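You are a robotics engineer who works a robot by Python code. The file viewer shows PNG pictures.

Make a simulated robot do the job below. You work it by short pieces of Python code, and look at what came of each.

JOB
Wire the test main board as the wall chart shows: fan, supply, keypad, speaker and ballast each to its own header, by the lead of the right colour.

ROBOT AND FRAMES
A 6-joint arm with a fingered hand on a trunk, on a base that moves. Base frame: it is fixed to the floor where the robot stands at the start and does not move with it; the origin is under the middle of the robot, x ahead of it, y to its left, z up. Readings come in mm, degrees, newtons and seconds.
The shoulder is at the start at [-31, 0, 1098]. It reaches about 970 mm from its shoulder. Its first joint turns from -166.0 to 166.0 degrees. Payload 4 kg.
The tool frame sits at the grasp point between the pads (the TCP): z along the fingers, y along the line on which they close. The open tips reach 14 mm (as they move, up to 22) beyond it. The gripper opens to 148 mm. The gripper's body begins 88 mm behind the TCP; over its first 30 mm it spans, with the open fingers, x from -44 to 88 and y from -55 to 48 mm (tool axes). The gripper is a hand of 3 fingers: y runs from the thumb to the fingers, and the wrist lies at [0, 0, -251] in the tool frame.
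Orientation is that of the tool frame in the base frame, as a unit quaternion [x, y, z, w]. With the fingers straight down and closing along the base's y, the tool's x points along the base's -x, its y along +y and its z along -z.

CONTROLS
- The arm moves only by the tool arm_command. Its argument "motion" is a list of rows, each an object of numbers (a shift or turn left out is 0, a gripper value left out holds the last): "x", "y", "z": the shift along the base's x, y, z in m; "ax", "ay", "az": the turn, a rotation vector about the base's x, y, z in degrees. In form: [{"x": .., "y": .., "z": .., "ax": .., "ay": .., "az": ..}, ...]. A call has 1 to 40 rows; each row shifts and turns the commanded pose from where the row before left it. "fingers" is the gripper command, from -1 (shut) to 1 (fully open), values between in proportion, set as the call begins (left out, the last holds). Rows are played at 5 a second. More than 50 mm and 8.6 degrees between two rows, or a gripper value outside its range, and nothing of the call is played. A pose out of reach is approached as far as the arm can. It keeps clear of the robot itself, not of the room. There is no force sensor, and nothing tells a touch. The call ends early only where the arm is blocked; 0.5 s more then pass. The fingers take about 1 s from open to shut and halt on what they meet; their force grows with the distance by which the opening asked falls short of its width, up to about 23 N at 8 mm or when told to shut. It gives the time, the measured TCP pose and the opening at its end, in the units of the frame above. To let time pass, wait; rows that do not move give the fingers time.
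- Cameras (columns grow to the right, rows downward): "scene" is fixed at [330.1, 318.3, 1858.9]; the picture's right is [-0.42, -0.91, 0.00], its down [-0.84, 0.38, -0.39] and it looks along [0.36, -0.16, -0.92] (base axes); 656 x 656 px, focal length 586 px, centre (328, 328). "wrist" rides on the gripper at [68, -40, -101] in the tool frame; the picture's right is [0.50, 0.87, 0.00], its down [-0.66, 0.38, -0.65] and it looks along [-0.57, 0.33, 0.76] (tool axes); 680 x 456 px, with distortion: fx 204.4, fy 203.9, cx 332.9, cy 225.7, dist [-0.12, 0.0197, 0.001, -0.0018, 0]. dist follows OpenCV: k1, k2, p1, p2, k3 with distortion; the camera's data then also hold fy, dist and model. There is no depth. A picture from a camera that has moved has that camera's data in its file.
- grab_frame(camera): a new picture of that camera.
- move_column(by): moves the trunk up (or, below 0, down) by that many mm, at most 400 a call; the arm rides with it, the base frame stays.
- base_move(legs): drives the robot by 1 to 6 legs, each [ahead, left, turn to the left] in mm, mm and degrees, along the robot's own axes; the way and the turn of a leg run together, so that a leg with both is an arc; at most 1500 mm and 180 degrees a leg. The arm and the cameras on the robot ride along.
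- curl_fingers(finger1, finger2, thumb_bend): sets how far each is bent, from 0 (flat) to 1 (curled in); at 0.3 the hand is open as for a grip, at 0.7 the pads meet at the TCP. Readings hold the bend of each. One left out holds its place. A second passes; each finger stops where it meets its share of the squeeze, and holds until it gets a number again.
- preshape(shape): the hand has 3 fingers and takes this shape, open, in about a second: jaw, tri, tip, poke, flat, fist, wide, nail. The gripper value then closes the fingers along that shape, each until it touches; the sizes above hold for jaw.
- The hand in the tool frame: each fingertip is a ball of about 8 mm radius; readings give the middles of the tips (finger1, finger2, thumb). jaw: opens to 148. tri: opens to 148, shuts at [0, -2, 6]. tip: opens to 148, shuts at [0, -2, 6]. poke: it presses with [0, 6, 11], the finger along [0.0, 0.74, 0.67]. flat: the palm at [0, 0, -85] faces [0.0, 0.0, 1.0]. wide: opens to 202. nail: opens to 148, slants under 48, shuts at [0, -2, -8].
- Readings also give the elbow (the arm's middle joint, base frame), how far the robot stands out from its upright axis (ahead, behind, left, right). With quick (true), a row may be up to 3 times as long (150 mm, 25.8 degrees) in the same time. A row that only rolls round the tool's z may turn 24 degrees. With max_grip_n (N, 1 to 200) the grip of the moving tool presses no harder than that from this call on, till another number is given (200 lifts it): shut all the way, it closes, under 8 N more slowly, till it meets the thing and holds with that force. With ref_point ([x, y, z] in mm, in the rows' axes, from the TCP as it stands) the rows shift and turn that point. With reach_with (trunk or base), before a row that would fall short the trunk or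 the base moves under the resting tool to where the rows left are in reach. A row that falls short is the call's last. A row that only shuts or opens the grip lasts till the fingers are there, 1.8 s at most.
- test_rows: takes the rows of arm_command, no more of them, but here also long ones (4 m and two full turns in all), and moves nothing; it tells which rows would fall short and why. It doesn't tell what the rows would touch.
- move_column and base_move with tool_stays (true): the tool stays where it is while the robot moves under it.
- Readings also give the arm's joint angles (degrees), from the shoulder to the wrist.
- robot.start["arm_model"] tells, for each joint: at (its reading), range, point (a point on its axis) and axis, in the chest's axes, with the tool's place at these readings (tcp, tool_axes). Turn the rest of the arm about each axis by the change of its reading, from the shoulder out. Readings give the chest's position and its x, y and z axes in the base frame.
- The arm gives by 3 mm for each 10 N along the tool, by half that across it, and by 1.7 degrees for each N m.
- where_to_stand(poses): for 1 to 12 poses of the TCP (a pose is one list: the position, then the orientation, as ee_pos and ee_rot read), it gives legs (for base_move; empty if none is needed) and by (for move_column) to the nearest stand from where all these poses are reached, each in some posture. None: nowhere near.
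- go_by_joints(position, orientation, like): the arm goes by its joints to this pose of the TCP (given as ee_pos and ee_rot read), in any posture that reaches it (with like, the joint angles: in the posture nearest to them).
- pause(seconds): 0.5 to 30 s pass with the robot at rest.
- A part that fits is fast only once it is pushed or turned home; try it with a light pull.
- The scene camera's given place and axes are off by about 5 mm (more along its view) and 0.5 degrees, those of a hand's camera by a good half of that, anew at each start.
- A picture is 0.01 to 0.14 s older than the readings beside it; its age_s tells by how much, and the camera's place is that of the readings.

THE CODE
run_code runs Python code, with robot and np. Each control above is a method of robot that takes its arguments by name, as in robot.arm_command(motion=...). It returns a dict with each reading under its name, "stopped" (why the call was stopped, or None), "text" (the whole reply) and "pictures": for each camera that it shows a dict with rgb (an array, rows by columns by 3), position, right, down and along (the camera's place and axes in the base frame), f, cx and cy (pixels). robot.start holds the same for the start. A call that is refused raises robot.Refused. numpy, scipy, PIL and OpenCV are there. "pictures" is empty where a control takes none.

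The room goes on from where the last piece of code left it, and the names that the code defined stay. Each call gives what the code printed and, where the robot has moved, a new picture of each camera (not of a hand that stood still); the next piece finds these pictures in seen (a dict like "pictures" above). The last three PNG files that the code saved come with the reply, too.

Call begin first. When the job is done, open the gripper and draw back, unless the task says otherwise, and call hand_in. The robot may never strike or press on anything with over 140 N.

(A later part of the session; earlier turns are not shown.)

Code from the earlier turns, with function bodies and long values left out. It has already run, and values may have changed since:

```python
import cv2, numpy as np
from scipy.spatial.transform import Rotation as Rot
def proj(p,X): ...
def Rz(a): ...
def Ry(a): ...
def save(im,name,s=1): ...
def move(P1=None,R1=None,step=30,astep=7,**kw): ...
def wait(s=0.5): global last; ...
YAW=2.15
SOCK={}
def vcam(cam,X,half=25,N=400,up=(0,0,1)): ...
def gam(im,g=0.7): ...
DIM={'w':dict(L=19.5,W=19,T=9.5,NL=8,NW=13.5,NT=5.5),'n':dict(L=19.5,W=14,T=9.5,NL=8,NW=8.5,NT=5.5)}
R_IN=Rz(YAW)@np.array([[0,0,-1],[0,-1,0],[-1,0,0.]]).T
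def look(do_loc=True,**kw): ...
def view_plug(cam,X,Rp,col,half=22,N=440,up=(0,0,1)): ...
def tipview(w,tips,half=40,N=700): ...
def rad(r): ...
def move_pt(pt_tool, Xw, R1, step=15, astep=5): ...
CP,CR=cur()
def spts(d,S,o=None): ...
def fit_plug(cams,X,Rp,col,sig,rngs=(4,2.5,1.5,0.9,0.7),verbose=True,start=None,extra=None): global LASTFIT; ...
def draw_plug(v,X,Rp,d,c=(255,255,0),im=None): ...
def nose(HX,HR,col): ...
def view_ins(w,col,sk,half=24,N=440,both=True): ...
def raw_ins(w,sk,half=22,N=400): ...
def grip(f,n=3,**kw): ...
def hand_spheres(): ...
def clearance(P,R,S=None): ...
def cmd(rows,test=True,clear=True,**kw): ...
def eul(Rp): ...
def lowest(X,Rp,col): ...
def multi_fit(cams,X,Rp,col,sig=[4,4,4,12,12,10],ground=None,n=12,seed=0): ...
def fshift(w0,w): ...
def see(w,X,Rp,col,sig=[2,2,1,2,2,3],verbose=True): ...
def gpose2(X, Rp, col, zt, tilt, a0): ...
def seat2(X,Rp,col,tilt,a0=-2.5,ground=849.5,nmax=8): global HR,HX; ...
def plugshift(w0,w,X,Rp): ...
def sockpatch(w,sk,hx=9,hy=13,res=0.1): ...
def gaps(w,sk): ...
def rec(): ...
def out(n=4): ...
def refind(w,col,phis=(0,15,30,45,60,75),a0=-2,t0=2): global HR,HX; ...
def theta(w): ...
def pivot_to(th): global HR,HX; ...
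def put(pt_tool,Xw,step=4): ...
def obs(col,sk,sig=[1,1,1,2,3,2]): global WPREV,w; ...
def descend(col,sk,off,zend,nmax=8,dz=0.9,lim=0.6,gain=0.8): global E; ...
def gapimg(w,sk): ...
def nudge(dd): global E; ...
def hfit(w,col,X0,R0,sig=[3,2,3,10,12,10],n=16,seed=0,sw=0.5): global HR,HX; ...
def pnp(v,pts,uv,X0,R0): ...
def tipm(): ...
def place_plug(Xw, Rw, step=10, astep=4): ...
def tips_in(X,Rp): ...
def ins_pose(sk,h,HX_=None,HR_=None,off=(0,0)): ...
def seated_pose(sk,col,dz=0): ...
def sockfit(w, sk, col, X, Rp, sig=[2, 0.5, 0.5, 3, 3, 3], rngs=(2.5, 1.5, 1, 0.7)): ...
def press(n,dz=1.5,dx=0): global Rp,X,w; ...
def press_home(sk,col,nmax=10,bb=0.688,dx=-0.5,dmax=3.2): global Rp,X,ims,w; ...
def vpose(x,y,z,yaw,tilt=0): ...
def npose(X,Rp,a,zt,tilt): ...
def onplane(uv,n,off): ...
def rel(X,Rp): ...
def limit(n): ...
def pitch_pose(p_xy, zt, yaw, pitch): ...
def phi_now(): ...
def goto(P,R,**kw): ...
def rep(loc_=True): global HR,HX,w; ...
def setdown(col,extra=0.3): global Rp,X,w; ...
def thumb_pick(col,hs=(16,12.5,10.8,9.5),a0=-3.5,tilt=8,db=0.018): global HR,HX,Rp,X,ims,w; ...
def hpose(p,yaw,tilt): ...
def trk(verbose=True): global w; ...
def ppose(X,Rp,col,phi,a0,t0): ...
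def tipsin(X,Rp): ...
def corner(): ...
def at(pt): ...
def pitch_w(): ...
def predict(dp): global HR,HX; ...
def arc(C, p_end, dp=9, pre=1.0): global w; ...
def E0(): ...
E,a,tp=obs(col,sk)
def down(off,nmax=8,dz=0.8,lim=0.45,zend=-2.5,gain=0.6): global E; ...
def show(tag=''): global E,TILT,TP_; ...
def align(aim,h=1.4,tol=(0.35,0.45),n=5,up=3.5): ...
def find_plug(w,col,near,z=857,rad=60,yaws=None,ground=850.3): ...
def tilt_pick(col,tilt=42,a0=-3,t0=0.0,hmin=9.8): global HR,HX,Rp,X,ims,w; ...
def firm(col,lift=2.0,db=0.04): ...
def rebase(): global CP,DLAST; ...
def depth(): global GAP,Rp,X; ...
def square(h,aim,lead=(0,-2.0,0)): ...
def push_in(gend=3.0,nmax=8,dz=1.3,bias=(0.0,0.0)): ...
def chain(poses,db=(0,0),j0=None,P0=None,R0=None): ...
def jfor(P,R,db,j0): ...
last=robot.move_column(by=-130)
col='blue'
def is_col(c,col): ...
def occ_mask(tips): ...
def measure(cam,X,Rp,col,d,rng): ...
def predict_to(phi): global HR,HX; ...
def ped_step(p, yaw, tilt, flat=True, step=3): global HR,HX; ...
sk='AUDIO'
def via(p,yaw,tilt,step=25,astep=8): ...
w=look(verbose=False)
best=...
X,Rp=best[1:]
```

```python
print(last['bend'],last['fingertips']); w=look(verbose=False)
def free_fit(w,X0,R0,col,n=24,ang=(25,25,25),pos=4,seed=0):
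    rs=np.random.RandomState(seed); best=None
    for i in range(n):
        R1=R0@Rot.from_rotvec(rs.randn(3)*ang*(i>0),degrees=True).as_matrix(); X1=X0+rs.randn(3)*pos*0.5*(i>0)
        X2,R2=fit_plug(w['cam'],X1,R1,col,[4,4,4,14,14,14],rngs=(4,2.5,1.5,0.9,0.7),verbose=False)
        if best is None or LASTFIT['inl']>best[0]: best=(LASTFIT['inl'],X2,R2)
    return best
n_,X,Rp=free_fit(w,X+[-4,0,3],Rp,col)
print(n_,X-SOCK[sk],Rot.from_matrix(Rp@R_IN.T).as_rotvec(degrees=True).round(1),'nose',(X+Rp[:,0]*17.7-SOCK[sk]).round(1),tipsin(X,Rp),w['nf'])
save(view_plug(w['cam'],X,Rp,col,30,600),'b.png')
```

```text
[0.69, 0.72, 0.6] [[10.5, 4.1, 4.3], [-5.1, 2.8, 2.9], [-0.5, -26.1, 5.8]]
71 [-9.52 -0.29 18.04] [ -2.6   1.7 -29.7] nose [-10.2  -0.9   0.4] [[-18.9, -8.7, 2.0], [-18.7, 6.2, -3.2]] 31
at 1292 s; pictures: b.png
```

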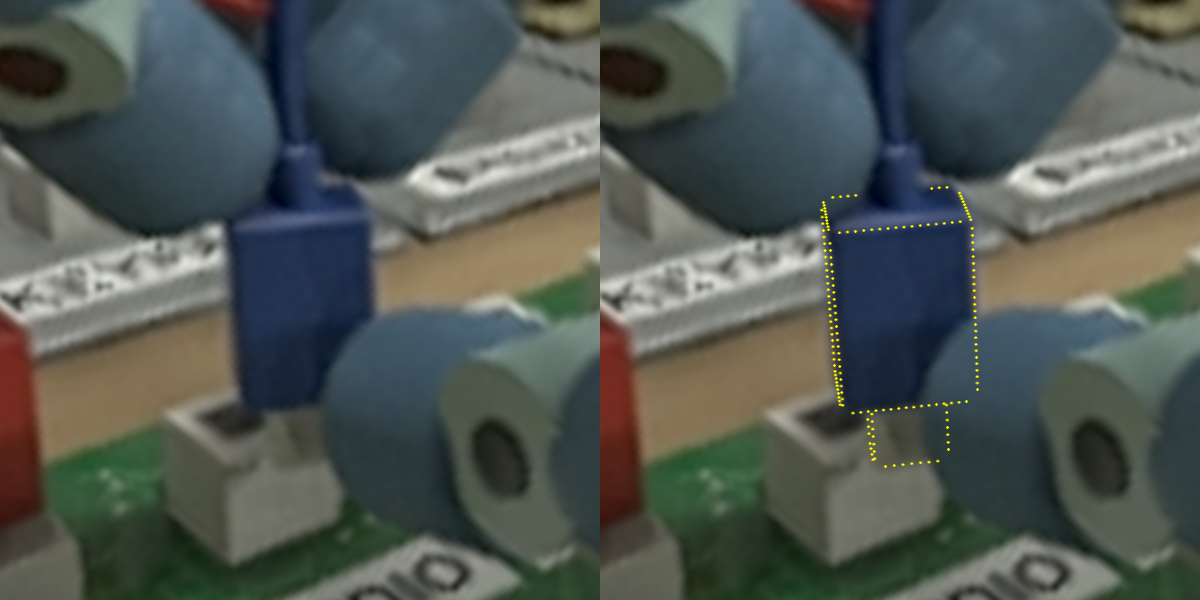

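```python
HX,HR=w['TR'].T@(X-w['TP']),w['TR'].T@Rp; ims=[];raws=[]
def show2(tag=''):
    global w,HX,HR,E,TILT,X,Rp
    w=look(skip=('s'+sk,),verbose=False); X0,R0=at(HX),w['TR']@HR
    X,Rp=fit_plug(w['cam'],X0,R0,col,[1.5,1.5,1.5,4,4,4],rngs=(2.5,1.5,0.9,0.7),verbose=False); n_=LASTFIT['inl']
    if n_<55:
        n_,X,Rp=free_fit(w,X0,R0,col,n=12,ang=(15,10,10))
    HX,HR=w['TR'].T@(X-w['TP']),w['TR'].T@Rp
    E=Rz(-YAW)@(X+Rp[:,0]*17.68-SOCK[sk]); TILT=Rot.from_matrix(Rp@R_IN.T).as_rotvec(degrees=True); rec()
    print(tag,'E',E.round(2),'tilt',TILT.round(1),'tips',tipsin(X,Rp),'inl',n_,'d',w['d'][:3].round(1),last['bend'],'t',last['t']); return n_
move(CP+[0,0,5],step=3); wait(); show2()
pt=nose(HX,HR,col); move_pt(pt,CP+CR@pt,Rz(14)@CR,astep=4); wait(); show2()
pt=nose(HX,HR,col); move_pt(pt,CP+CR@pt,Rz(14)@CR,astep=4); wait(); show2()
out(3)
```

```text
E [-10.79  -1.37   5.54] tilt [ -2.4   2.2 -30. ] tips [[-19.0, -8.7, 2.2], [-18.8, 6.1, -3.0]] inl 71 d [-0.6  1.3 -0.8] [0.69, 0.72, 0.6] t 1293.4
 E [-11.88  -2.03   4.75] tilt [ -2.5   1.8 -15.7] tips [[-19.0, -8.7, 1.8], [-18.9, 6.1, -3.2]] inl 71 d [-1.4  0.4 -1.6] [0.69, 0.72, 0.6] t 1295.1
 E [-11.87   0.32   3.75] tilt [-1.   2.  -1.9] tips [[-18.9, -9.0, 1.8], [-19.3, 5.9, -3.2]] inl 69 d [-1.1  2.  -2.4] [0.69, 0.72, 0.6] t 1296.8
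at 1297 s; pictures: scene, wrist, a.png
```

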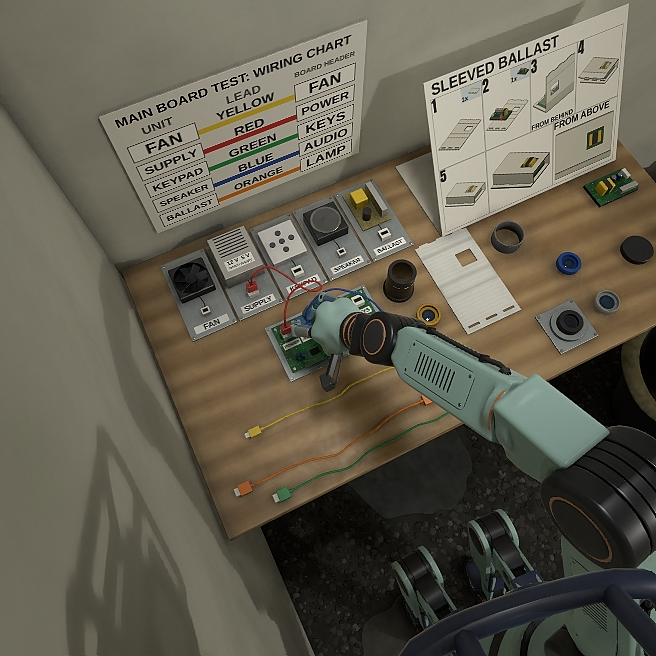

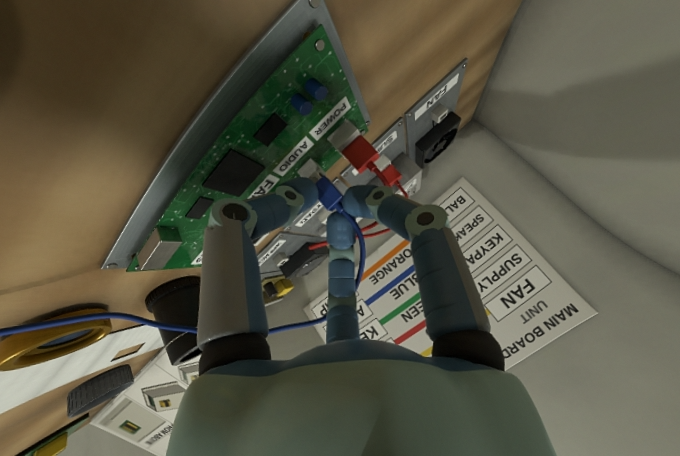

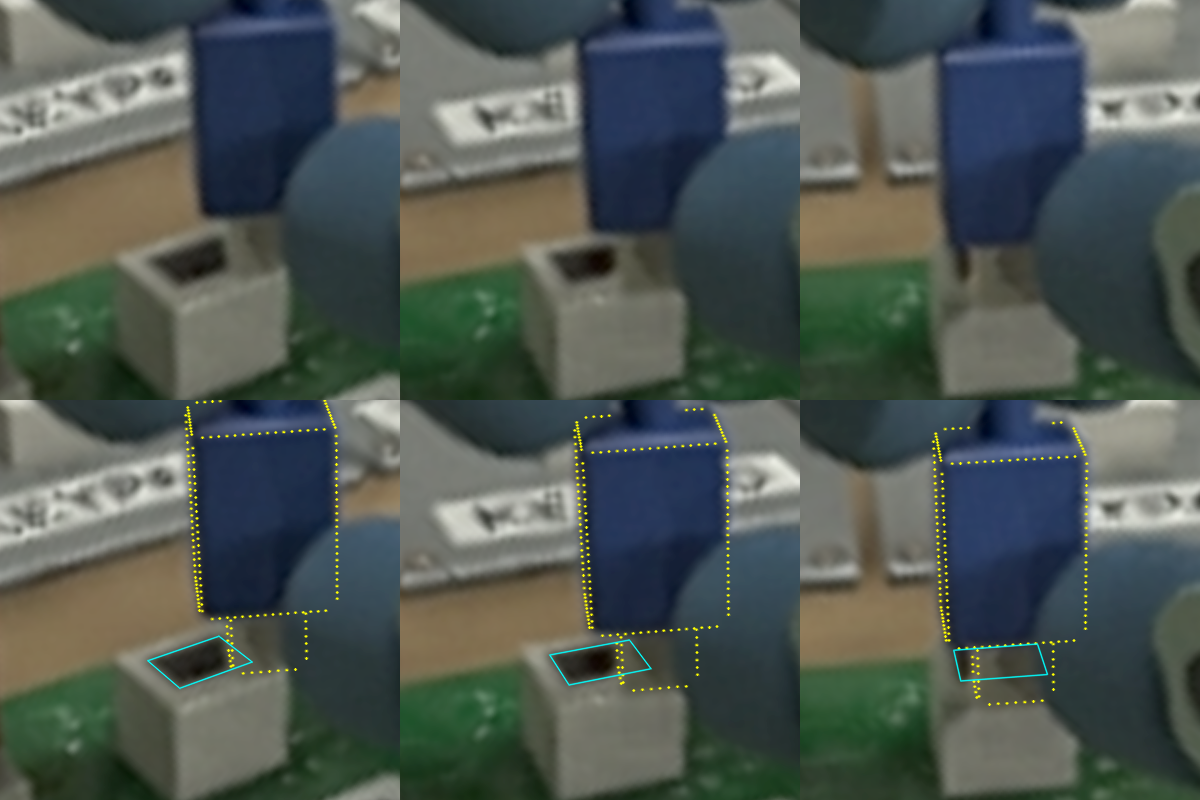

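```python
ims=[];raws=[]
def align2(aim,h=1.6,tol=(0.35,0.45),n=4,up=3.0):
    for i in range(n):
        tgt=CP+Rz(YAW)@(np.r_[aim,h]-E)*(1 if i==0 else 0.85)
        if E[2]<1: move(CP+[0,0,2.5-E[2]])
        move(tgt+[0,1.5,up],step=6); move(tgt,step=2.5); wait(); show2('align')
        if abs(E[0]-aim[0])<tol[0] and abs(E[1]-aim[1])<tol[1]: return True
    return False
pt=nose(HX,HR,col); move_pt(pt,CP+CR@pt+[0,0,1.5],Rot.from_rotvec(-TILT,degrees=True).as_matrix()@CR,astep=2); wait(); show2()
print(align2((0,0),2.0))
out(4)
```

```text
E [-12.59   0.04   6.45] tilt [-0.1 -0.3  1.3] tips [[-18.8, -9.0, 1.3], [-19.1, 6.0, -3.5]] inl 61 d [-1.6  1.7 -1.3] [0.69, 0.72, 0.6] t 1298.0
align E [ 0.8  -0.94  2.14] tilt [-1.1 -0.3  1.1] tips [[-18.9, -8.7, 1.4], [-19.1, 6.2, -3.4]] inl 65 d [-0.8  1.2 -1.1] [0.69, 0.72, 0.6] t 1300.2
align E [ 0.47 -1.39  1.61] tilt [-1.1  0.   1. ] tips [[-18.9, -8.8, 1.5], [-19.1, 6.2, -3.4]] inl 64 d [-0.3  0.  -1.5] [0.69, 0.72, 0.6] t 1301.9
align E [-0.14  0.05  2.33] tilt [-1.4 -0.1  0.7] tips [[-18.9, -8.6, 1.3], [-18.9, 6.3, -3.6]] inl 66 d [-0.4  0.3 -1.2] [0.69, 0.72, 0.6] t 1303.5
True
at 1304 s; pictures: scene, wrist, a.png
```

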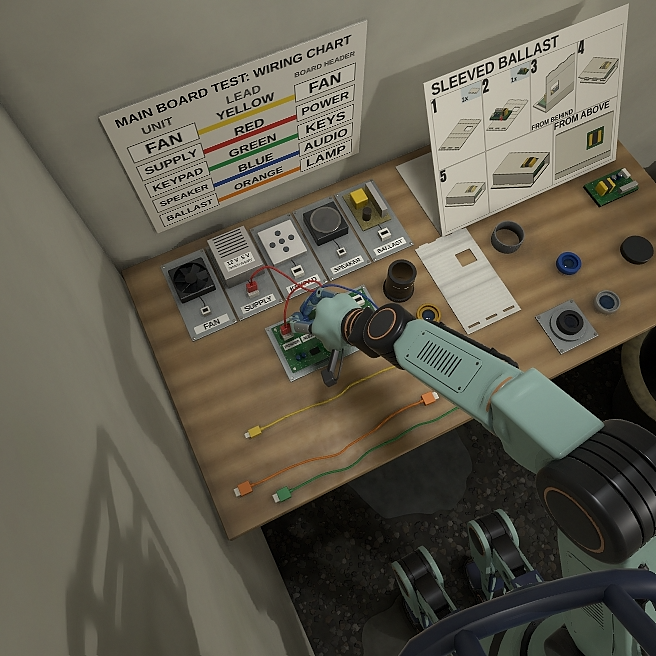

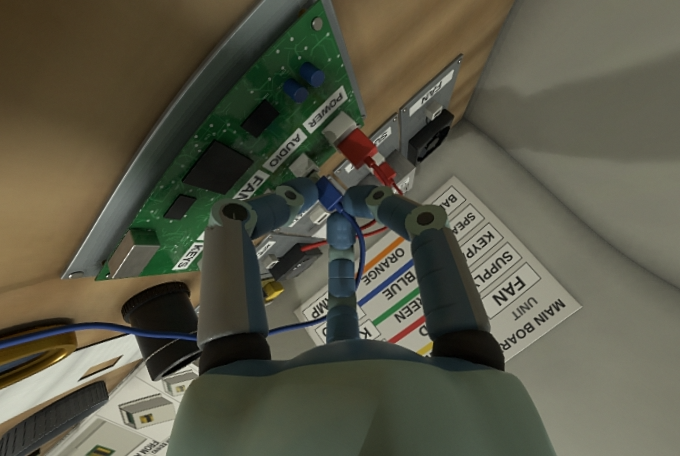

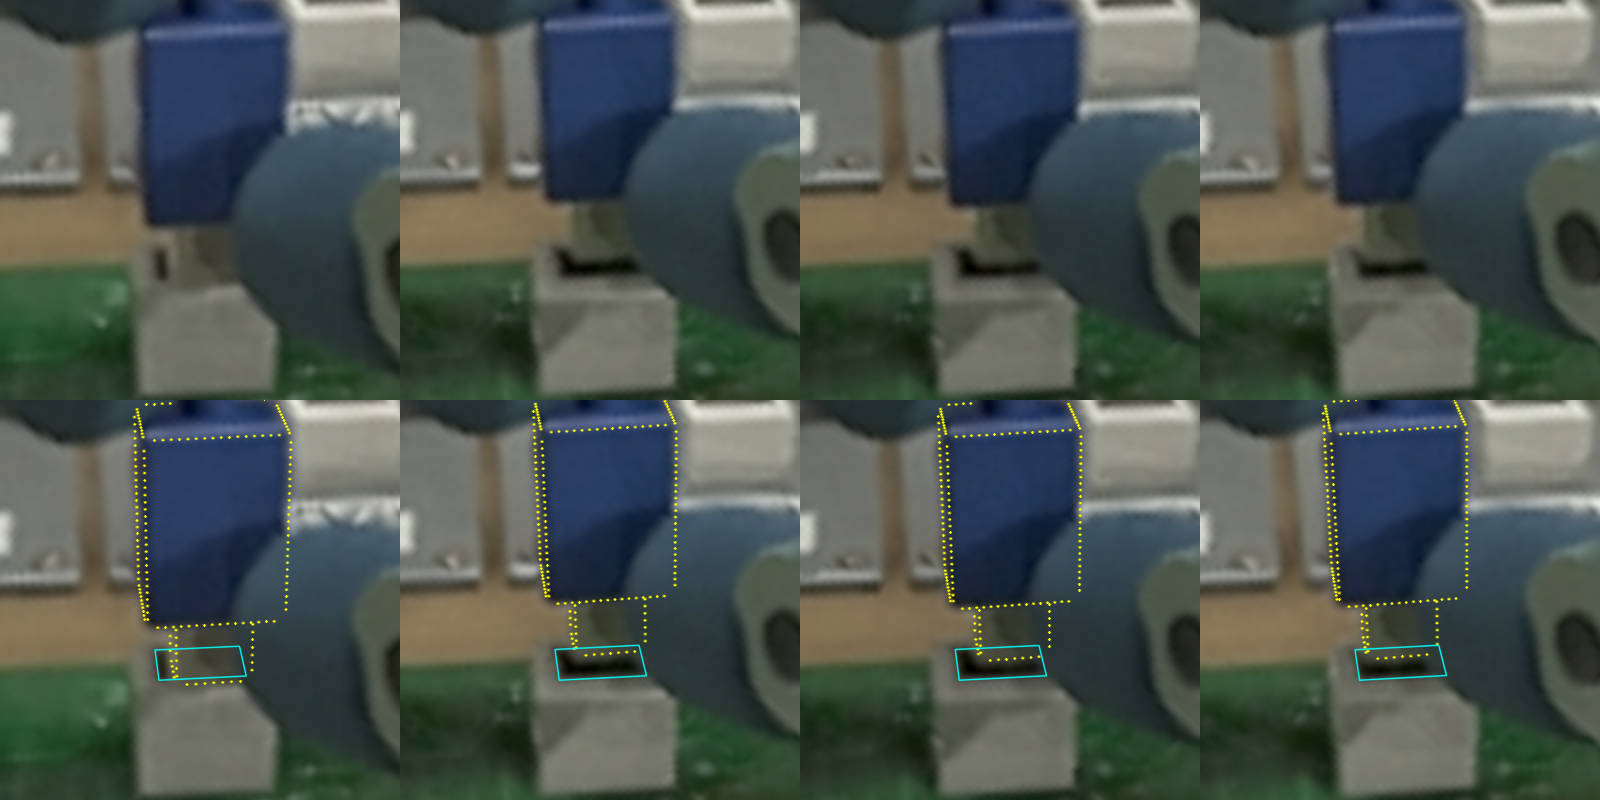

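```python
ims=[];raws=[]
for dz in (1.5,1.2,1.0):
    H0=nose(HX,HR,col); move(CP+[0,0,-dz]); wait(); show2(); print('   shift in hand',(w['TR']@(nose(HX,HR,col)-H0)).round(2))
    if np.abs(TILT).max()>5: break
out(3)
```

```text
E [-0.04  0.1   0.32] tilt [-1.3 -0.5  0.2] tips [[-18.8, -8.7, 1.2], [-18.9, 6.2, -3.8]] inl 64 d [-0.4  0.3 -1.8] [0.69, 0.72, 0.6] t 1304.5
   shift in hand [0.09 0.03 0.05]
 E [ 0.27  0.9  -0.45] tilt [-1.1 -0.6  1.2] tips [[-18.6, -8.9, 0.9], [-18.7, 6.1, -4.0]] inl 65 d [ 0.1  1.3 -1.5] [0.69, 0.72, 0.6] t 1305.5
   shift in hand [-0.13 -0.11  0.17]
 E [ 0.21  0.85 -0.5 ] tilt [-0.8 -0.2  1.4] tips [[-18.0, -9.1, 1.1], [-19.0, 5.6, -4.8]] inl 62 d [-0.1  1.2 -1.2] [0.69, 0.72, 0.6] t 1306.4
   shift in hand [0.08 0.04 0.56]
at 1306 s; pictures: scene, wrist, a.png
```

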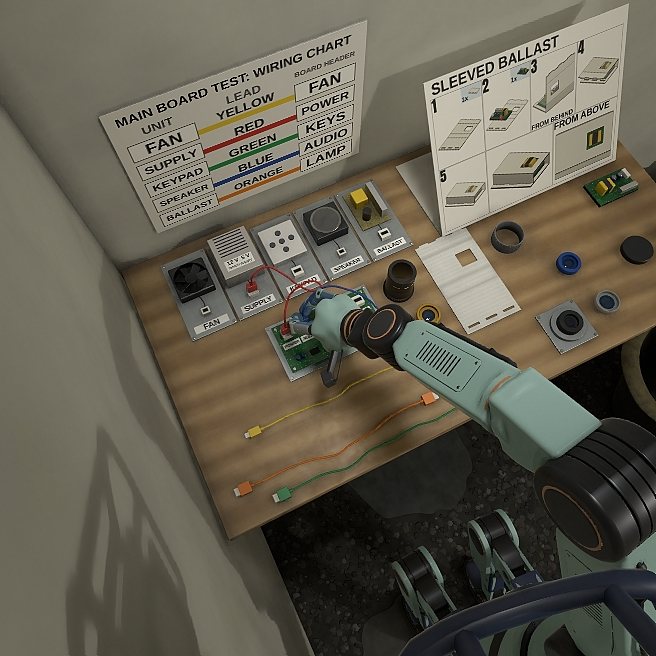

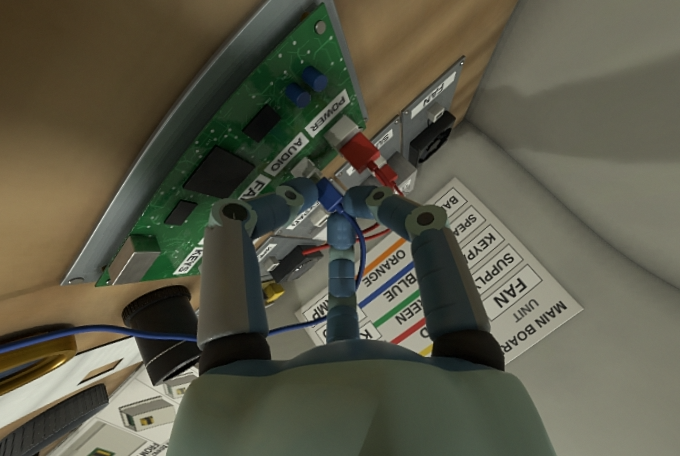

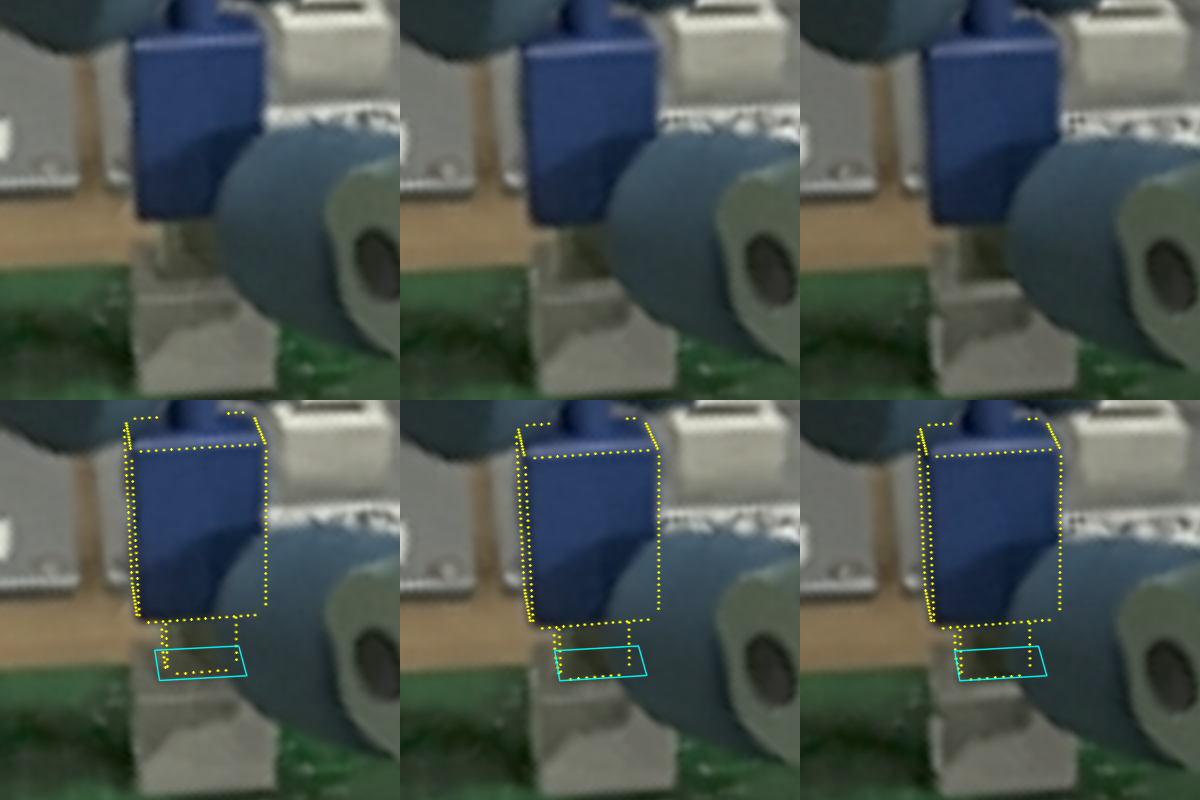

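```python
ims=[];raws=[]
def stp(d,tag=''):
    H0=nose(HX,HR,col); move(CP+Rz(YAW)@np.array(d,float)); wait(); show2(tag); s=w['TR']@(nose(HX,HR,col)-H0); print('   shift in hand',s.round(2)); return s
stp([0,-0.6,2.0]); stp([0,-0.6,0]); 
if abs(E[1])>0.4: stp([0,-E[1],0])
stp([0,0,-1.5]); stp([0,0,-1.2])
out(5)
```

```text
E [-0.24  0.76  0.5 ] tilt [-0.9 -0.4  1.2] tips [[-18.5, -9.0, 0.9], [-19.4, 5.6, -5.1]] inl 71 d [-0.4  1.7 -1.7] [0.69, 0.72, 0.6] t 1307.6
   shift in hand [-0.22 -0.04 -0.46]
 E [-0.7  -0.3   0.57] tilt [-1.4 -0.6  0.3] tips [[-18.5, -8.9, 0.9], [-19.3, 5.7, -5.4]] inl 68 d [-0.7  1.4 -1.7] [0.69, 0.72, 0.6] t 1308.5
   shift in hand [-0.02 -0.17  0.07]
 E [-1.05 -0.23 -0.36] tilt [-1.3 -0.1 -0.1] tips [[-18.2, -8.9, 0.9], [-19.1, 5.6, -5.4]] inl 62 d [-0.8  1.4 -1.4] [0.69, 0.72, 0.6] t 1309.5
   shift in hand [-0.32  0.03  0.26]
 E [-0.69 -0.25 -0.57] tilt [-0.9  1.9 -0.8] tips [[-17.3, -9.4, 0.8], [-18.3, 5.8, -4.4]] inl 62 d [-0.2  0.9 -1.5] [0.69, 0.71, 0.6] t 1310.6
   shift in hand [-0.3   0.55  1.07]
at 1311 s; pictures: scene, wrist, a.png
```

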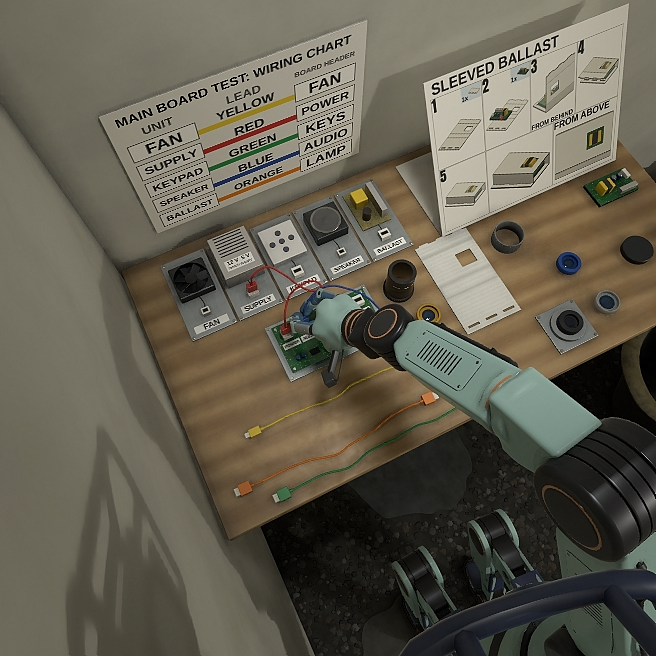

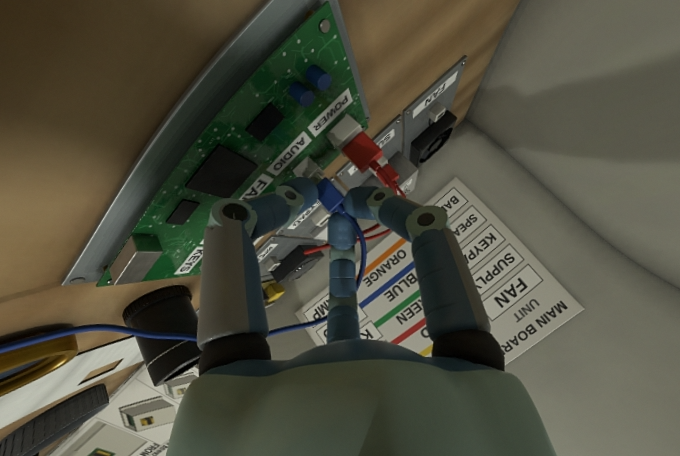

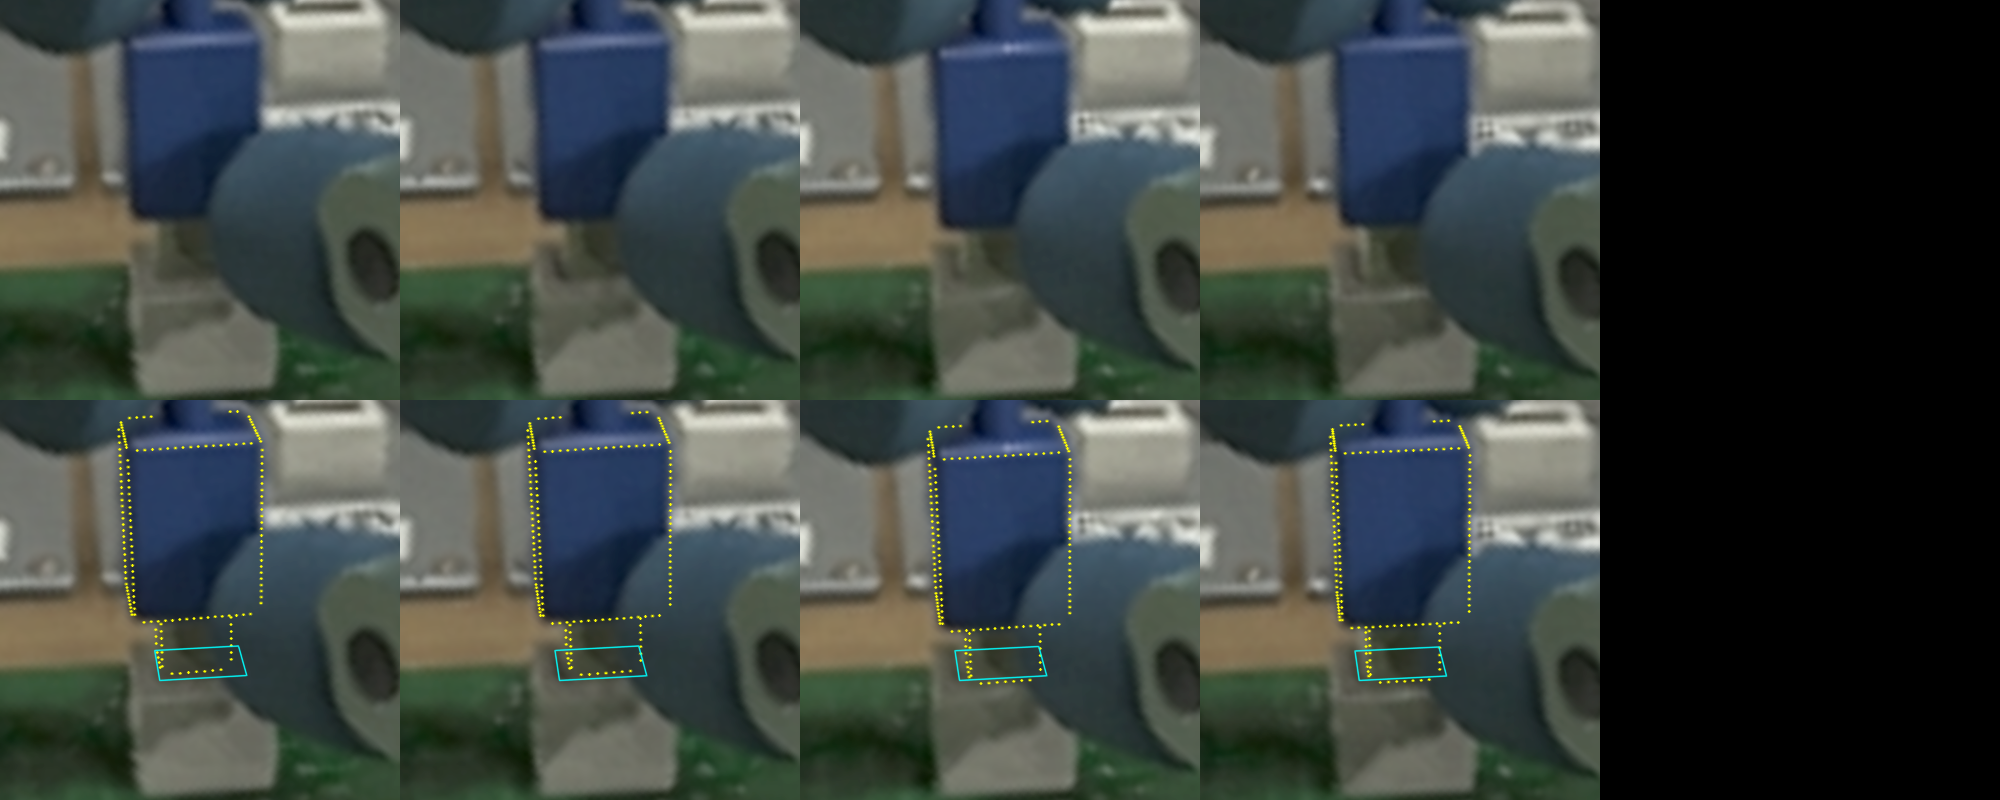

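```python
ims=[];raws=[]
stp([0,0,3.5])
pt=nose(HX,HR,col)
if np.abs(TILT).max()>2: move_pt(pt,CP+CR@pt,Rot.from_rotvec(-TILT,degrees=True).as_matrix()@CR,astep=2); wait(); show2()
ok=align2((1.1,0),0.9,tol=(0.35,0.35),n=5,up=2.5)
if ok:
    s=stp([0,0,-1.4])
    s=stp([0,0,-1.0])
ims=ims[-4:];raws=raws[-4:];out(4)
```

```text
E [-3.35 -0.16  2.8 ] tilt [-0.2  7.1  0.5] tips [[-17.4, -8.2, 2.0], [-19.8, 6.7, -4.1]] inl 70 d [-0.4  0.7 -1.2] [0.69, 0.71, 0.6] t 1311.9
   shift in hand [-2.45  0.12 -0.41]
 E [-4.16  0.76  1.43] tilt [-0.4  2.6 -0.4] tips [[-17.5, -8.1, 2.6], [-20.1, 6.8, -3.4]] inl 69 d [-0.1  1.7 -2.4] [0.69, 0.71, 0.6] t 1313.4
align E [ 0.4  -1.46  1.67] tilt [-0.2  2.8 -0.7] tips [[-17.5, -8.1, 2.7], [-20.1, 6.7, -3.4]] inl 63 d [-0.8  0.2 -1.6] [0.69, 0.71, 0.6] t 1315.1
align E [-0.03 -0.27  0.17] tilt [-0.8  2.8 -1.1] tips [[-17.6, -8.0, 2.9], [-20.1, 6.8, -3.4]] inl 69 d [-1.8  0.3 -2.5] [0.69, 0.71, 0.6] t 1316.8
align E [ 1.36 -1.03  0.59] tilt [-1.1  6.3 -0.5] tips [[-17.9, -8.4, 4.8], [-20.8, 6.4, -1.1]] inl 56 d [-1.2 -0.1 -2.1] [0.69, 0.71, 0.6] t 1319.0
align E [2.69 1.33 0.86] tilt [-0.9  3.8  7.7] tips [[-17.9, -8.5, 2.8], [-20.4, 7.1, -1.1]] inl 54 d [-0.5  1.1 -2.3] [0.69, 0.71, 0.6] t 1321.5
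align E [ 4.73 -1.36  1.78] tilt [-2.  -5.8  1.6] tips [[-18.8, -8.0, 1.2], [-20.1, 7.1, -4.6]] inl 56 d [-0.6  0.2 -1.1] [0.69, 0.71, 0.6] t 1323.8
at 1324 s; pictures: scene, wrist, a.png
```

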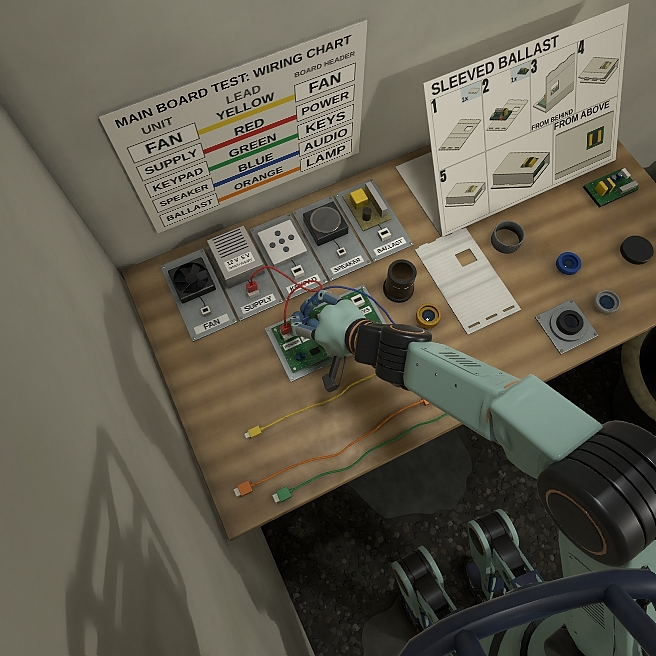

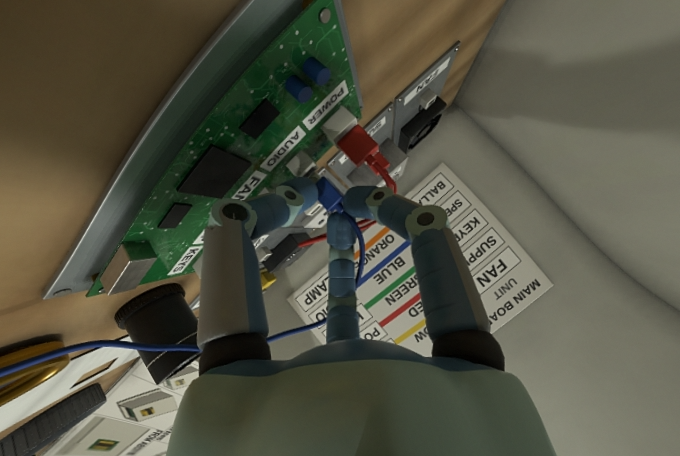

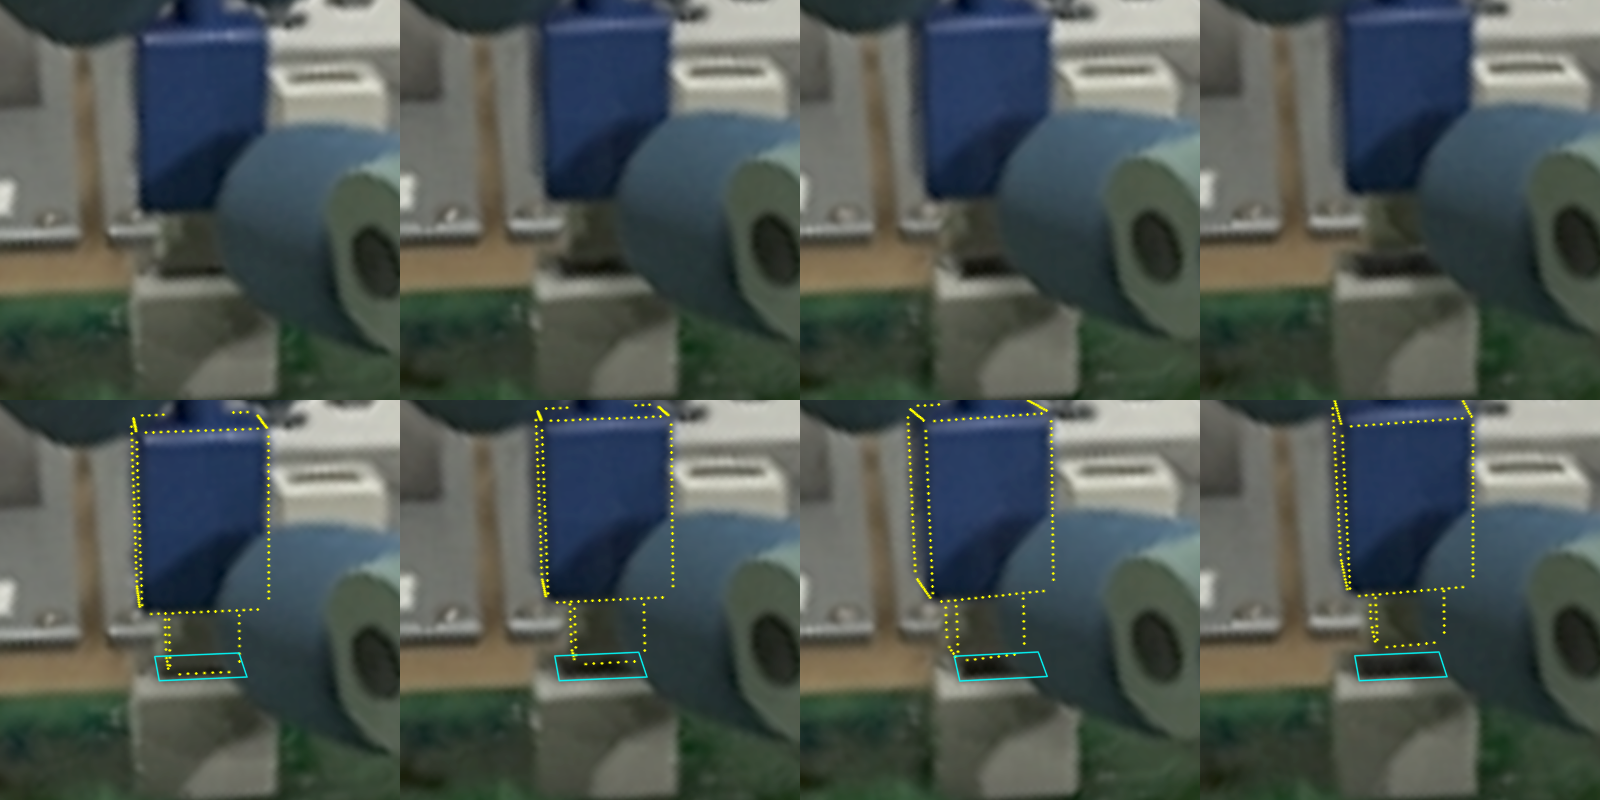

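```python
ims=[];raws=[]
pt=nose(HX,HR,col); move(CP+[0,0,3]); move_pt(pt,CP+CR@pt,Ry(7)@CR,astep=2.5); wait()
def show3(tag='',sig=[1.5,1.5,0.4,1.0,1.0,3]):
    global w,HX,HR,E,TILT,X,Rp,XC
    w=look(skip=('s'+sk,),verbose=False); X0,R0=at(HX),w['TR']@HR
    X,Rp=fit_plug(w['cam'],X0,R0,col,sig,rngs=(2.5,1.5,0.9,0.7),verbose=False); n_=LASTFIT['inl']
    HX,HR=w['TR'].T@(X-w['TP']),w['TR'].T@Rp
    N=X+Rp[:,0]*17.68; E=Rz(-YAW)@(N-SOCK[sk]); TILT=Rot.from_matrix(Rp@R_IN.T).as_rotvec(degrees=True); rec()
    r=N-w['cam']['position']; XC=Rz(-YAW)@(N+r*(SOCK[sk][2]-N[2])/r[2]-SOCK[sk])
    print(tag,'E',E.round(2),'ifrim',XC[:2].round(2),'tilt',TILT.round(1),'tips',tipsin(X,Rp),'inl',n_,'elev %.0f'%np.degrees(np.arctan2(-r[2],np.hypot(*r[:2]))),'d',w['d'][:3].round(1)); return n_
w=look(verbose=False); m=at(tipm()); res=[]
for p_ in (-6,-3,0,3,6,9):
    R0=Ry(p_)@R_IN; X0=m-R0@[-18.8,-0.8,-0.5]
    X2,R2=fit_plug(w['cam'],X0,R0,col,[2,2,0.7,3,1,3],rngs=(3,2,1.2,0.8,0.7),verbose=False)
    print(p_,LASTFIT['inl'],'%.1f'%LASTFIT['cost'],(X2+R2[:,0]*17.68-SOCK[sk]).round(1),Rot.from_matrix(R2@R_IN.T).as_rotvec(degrees=True).round(1),tipsin(X2,R2)); res.append((X2,R2))
save(np.vstack([np.hstack([view_plug(w['cam'],*res[i],col,22,440)[:,440*(i!=0):] for i in (0,2,4)])]),'b.png')
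```

```text
-6 42 5.0 [ 9.8 -0.   4.6] [ 0.9 -6.  -1.2] [[-19.1, -9.4, 2.9], [-20.2, 5.4, -3.9]]
-3 39 3.0 [ 7.8 -0.   5.8] [ 0.4 -2.9 -1.4] [[-17.7, -9.0, 3.0], [-19.0, 5.7, -3.8]]
0 50 8.2 [5.5 0.  4.2] [ 0.5  0.5 -2.1] [[-19.0, -9.1, 2.9], [-20.8, 5.6, -4.0]]
3 44 5.1 [4.1 0.  5.6] [ 0.1  3.2 -2.2] [[-17.6, -8.8, 3.1], [-19.6, 5.8, -3.7]]
6 46 7.9 [1.8 0.1 5.5] [ 0.1  6.6 -2.4] [[-17.7, -8.8, 3.0], [-20.1, 5.8, -3.7]]
9 51 6.1 [0.  0.  5.8] [-0.6  9.3 -1.8] [[-17.6, -8.5, 2.8], [-20.2, 6.2, -3.7]]
at 1326 s; pictures: scene, wrist, b.png
```

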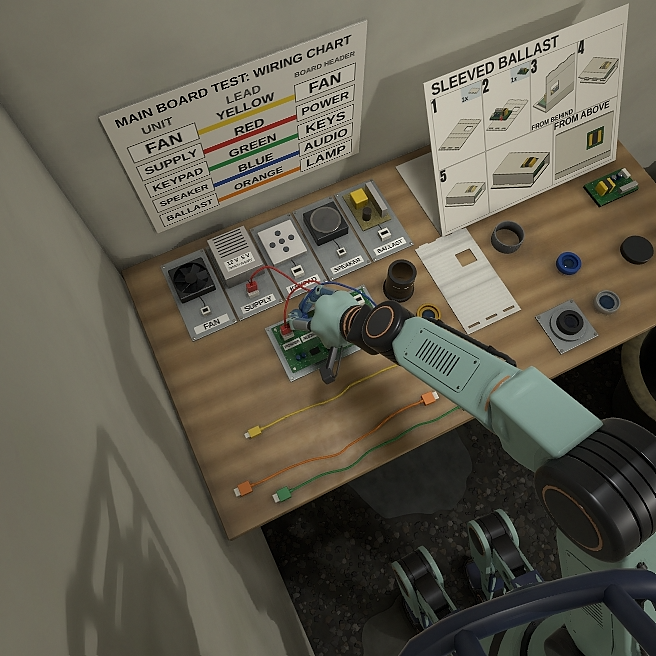

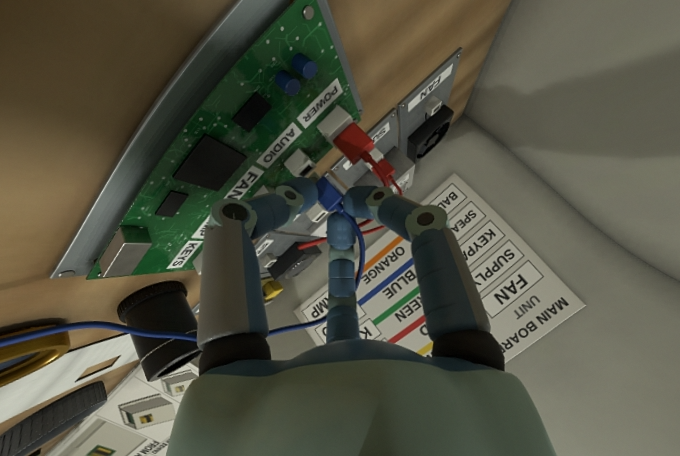

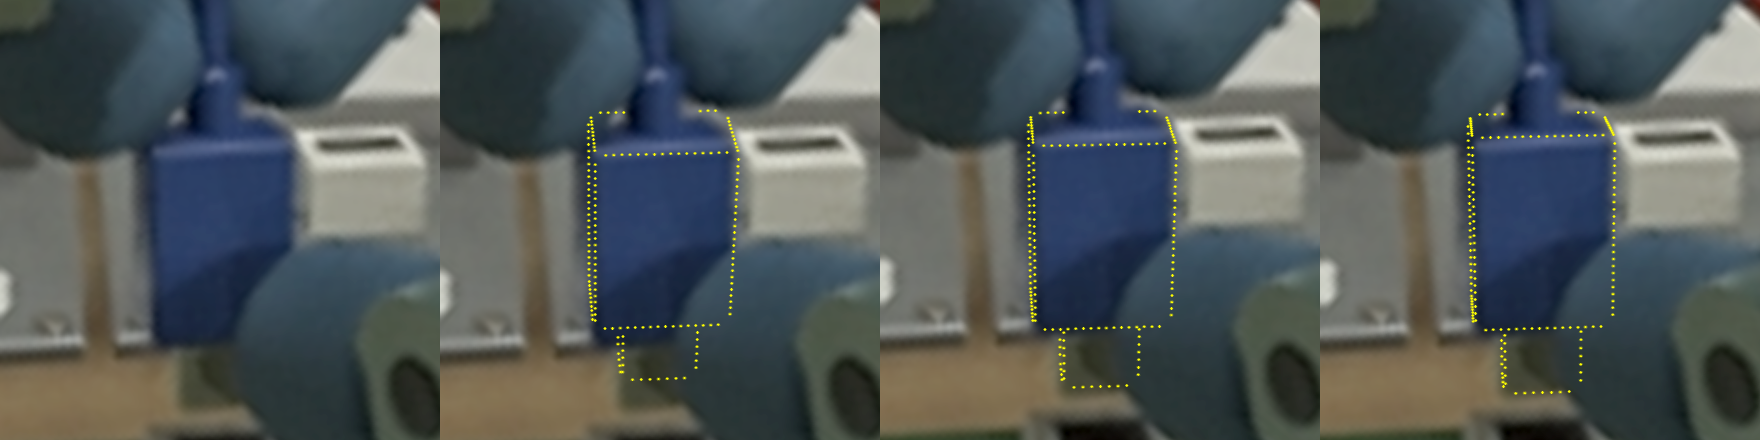

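```python
res=[]
for p_ in (2,5,8,11,14):
  for a_ in (-19,-20.5):
    R0=Ry(p_)@R_IN; X0=m-R0@[a_,-1.5,-0.5]
    X2,R2=fit_plug(w['cam'],X0,R0,col,[1,1.5,1,3,2,3],rngs=(1.5,1.0,0.8,0.7),verbose=False)
    print(p_,LASTFIT['inl'],LASTFIT['n'],'%.1f'%LASTFIT['cost'],(X2+R2[:,0]*17.68-SOCK[sk]).round(1),Rot.from_matrix(R2@R_IN.T).as_rotvec(degrees=True).round(1),tipsin(X2,R2)); res.append((LASTFIT['inl'],X2,R2,LASTFIT['M'][0]))
res.sort(key=lambda r:-r[0]); _,X,Rp,M=res[0]
v=vcam(w['cam'],X,22,700); im=gam(v['rgb'],0.6).copy(); im2=draw_plug(v,X,Rp,DIM['n'],im=im.copy())
d_=DIM['n']; pp=spts(d_,M[0],M[3])@Rp.T+X
for u in proj(v,pp): cv2.circle(im,(int(u[0]),int(u[1])),2,(255,0,0),-1)
save(np.hstack([im,im2]),'b.png')
```

```text
2 44 62 7.3 [4.6 0.  5.4] [ 0.4  3.1 -2.3] [[-17.7, -9.0, 3.6], [-19.8, 5.6, -3.2]]
2 50 73 8.0 [4.5 0.1 4.3] [ 0.6  2.4 -2.4] [[-18.9, -9.1, 3.2], [-20.9, 5.5, -3.7]]
5 48 69 8.3 [1.8 0.1 5.4] [ 0.3  7.3 -2.4] [[-17.7, -8.9, 3.5], [-20.3, 5.7, -3.2]]
5 49 74 8.8 [3.2 0.2 4.5] [ 1.1  4.2 -2.7] [[-18.6, -9.3, 3.0], [-21.0, 5.2, -3.9]]
8 52 68 6.2 [0.2 0.1 5.7] [-0.3  9.4 -2.1] [[-17.6, -8.6, 3.1], [-20.3, 6.0, -3.4]]
8 44 75 10.1 [1.9 0.3 4.7] [ 1.3  5.9 -3. ] [[-18.3, -9.4, 2.8], [-21.0, 5.1, -4.1]]
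11 52 67 5.5 [-1.  -0.   5.9] [-0.7 11.1 -2. ] [[-17.6, -8.5, 2.9], [-20.3, 6.2, -3.5]]
11 45 58 6.3 [-2.1  0.1  4.7] [-0.5 12.5 -2.8] [[-18.9, -8.5, 3.1], [-21.9, 6.0, -3.5]]
14 52 68 5.9 [-2.2  0.1  6.1] [-0.3 13.2 -2.9] [[-17.4, -8.6, 3.1], [-20.6, 6.0, -3.4]]
14 42 58 6.2 [-2.9 -0.   4.9] [-0.8 13.5 -2.6] [[-18.9, -8.4, 2.8], [-21.9, 6.2, -3.6]]
at 1326 s; pictures: b.png
```

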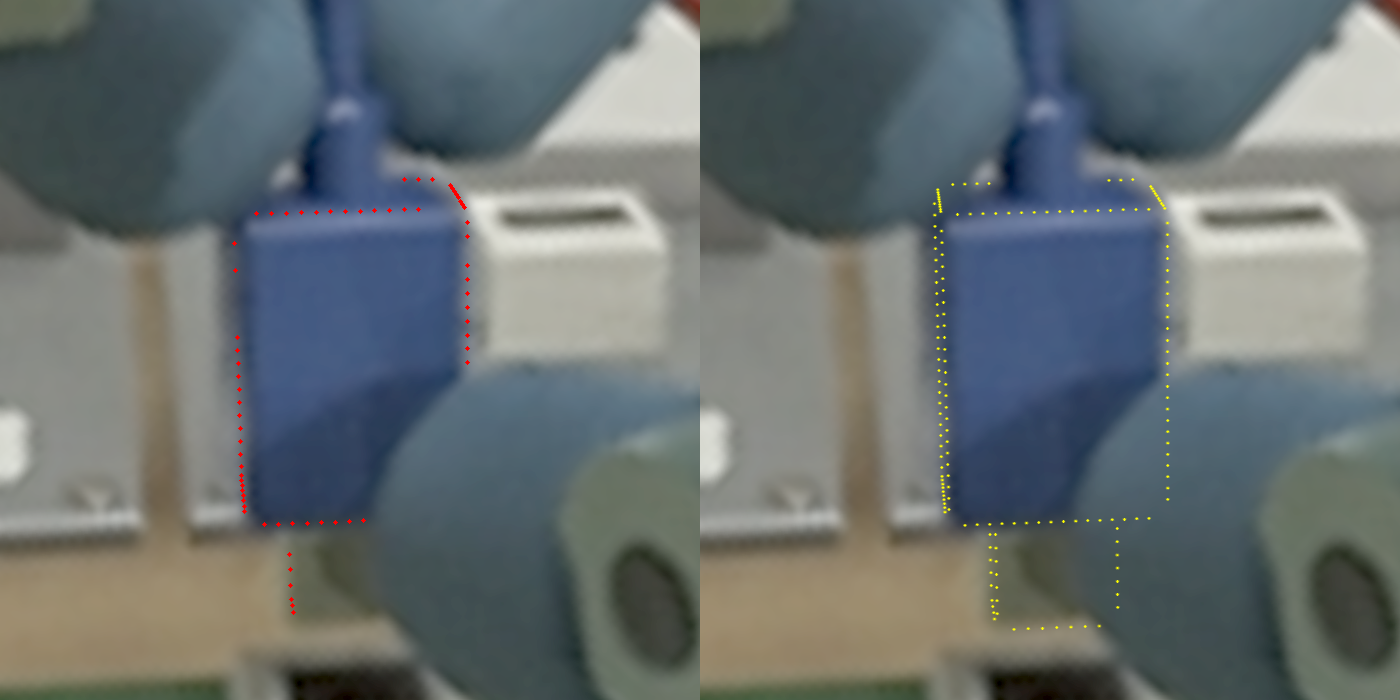

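```python
R0=Ry(1.5)@R_IN; X0=m-R0@[-19.5,-1.7,-0.3]
X,Rp=fit_plug(w['cam'],X0,R0,col,[1,1.5,0.4,1,1,3],rngs=(1.5,1.0,0.8,0.7),verbose=False)
HX,HR=w['TR'].T@(X-w['TP']),w['TR'].T@Rp
def probe(nmax=8,dz=0.8,lim=0.33,zend=-3):
    H0=HX.copy(); 
    for i in range(nmax):
        move(CP+[0,0,-dz]); wait(); show3(); up=(w['TR']@(HX-H0))@(w['TR']@-HR[:,0]); print('    up %.2f'%up)
        if up>lim or E[2]<zend: break
ims=[];raws=[]; show3(); move(CP+[-1.5,0,-2]); wait(); show3()
probe()
ims=ims[-4:];raws=raws[-4:];out(4)
```

```text
E [ 4.81 -0.18  4.17] ifrim [11.87 -0.96] tilt [ 0.3  2.1 -0.8] tips [[-19.0, -9.1, 3.1], [-21.0, 5.7, -3.4]] inl 51 elev 30 d [-1.4  1.  -1.2]
 E [3.76 0.3  2.05] ifrim [ 7.22 -0.09] tilt [-0.2  2.4 -0.7] tips [[-19.1, -8.7, 3.0], [-21.0, 6.1, -3.4]] inl 47 elev 30 d [-0.8  1.5 -1.3]
 E [3.6  0.28 1.06] ifrim [5.4  0.08] tilt [-0.2  2.6 -0.5] tips [[-19.1, -8.7, 3.0], [-20.9, 6.1, -3.4]] inl 51 elev 30 d [-0.8  1.5 -1.5]
    up 0.03
 E [ 3.1  -0.64  0.06] ifrim [ 3.21 -0.66] tilt [-0.4  2.6 -0.3] tips [[-19.1, -8.7, 2.9], [-20.9, 6.2, -3.4]] inl 52 elev 30 d [-1.2  0.6 -1.7]
    up 0.05
 E [ 3.11 -0.64 -0.81] ifrim [ 1.74 -0.48] tilt [-0.4  2.5 -0.4] tips [[-19.0, -8.7, 2.9], [-20.8, 6.2, -3.5]] inl 56 elev 30 d [-1.2  0.6 -1.8]
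    up 0.12
 E [ 3.2  -0.59 -1.28] ifrim [ 1.04 -0.34] tilt [-1.1  2.5 -0.2] tips [[-19.1, -8.7, 2.8], [-20.7, 6.2, -3.5]] inl 55 elev 30 d [-1.1  1.1 -1.5]
    up 0.15
 E [ 3.02 -0.64 -1.45] ifrim [ 0.55 -0.36] tilt [-1.2  2.7 -0.4] tips [[-19.1, -8.8, 2.1], [-20.2, 6.3, -3.5]] inl 59 elev 30 d [-1.2  1.  -1.4]
    up 0.65
at 1332 s; pictures: scene, wrist, a.png
```

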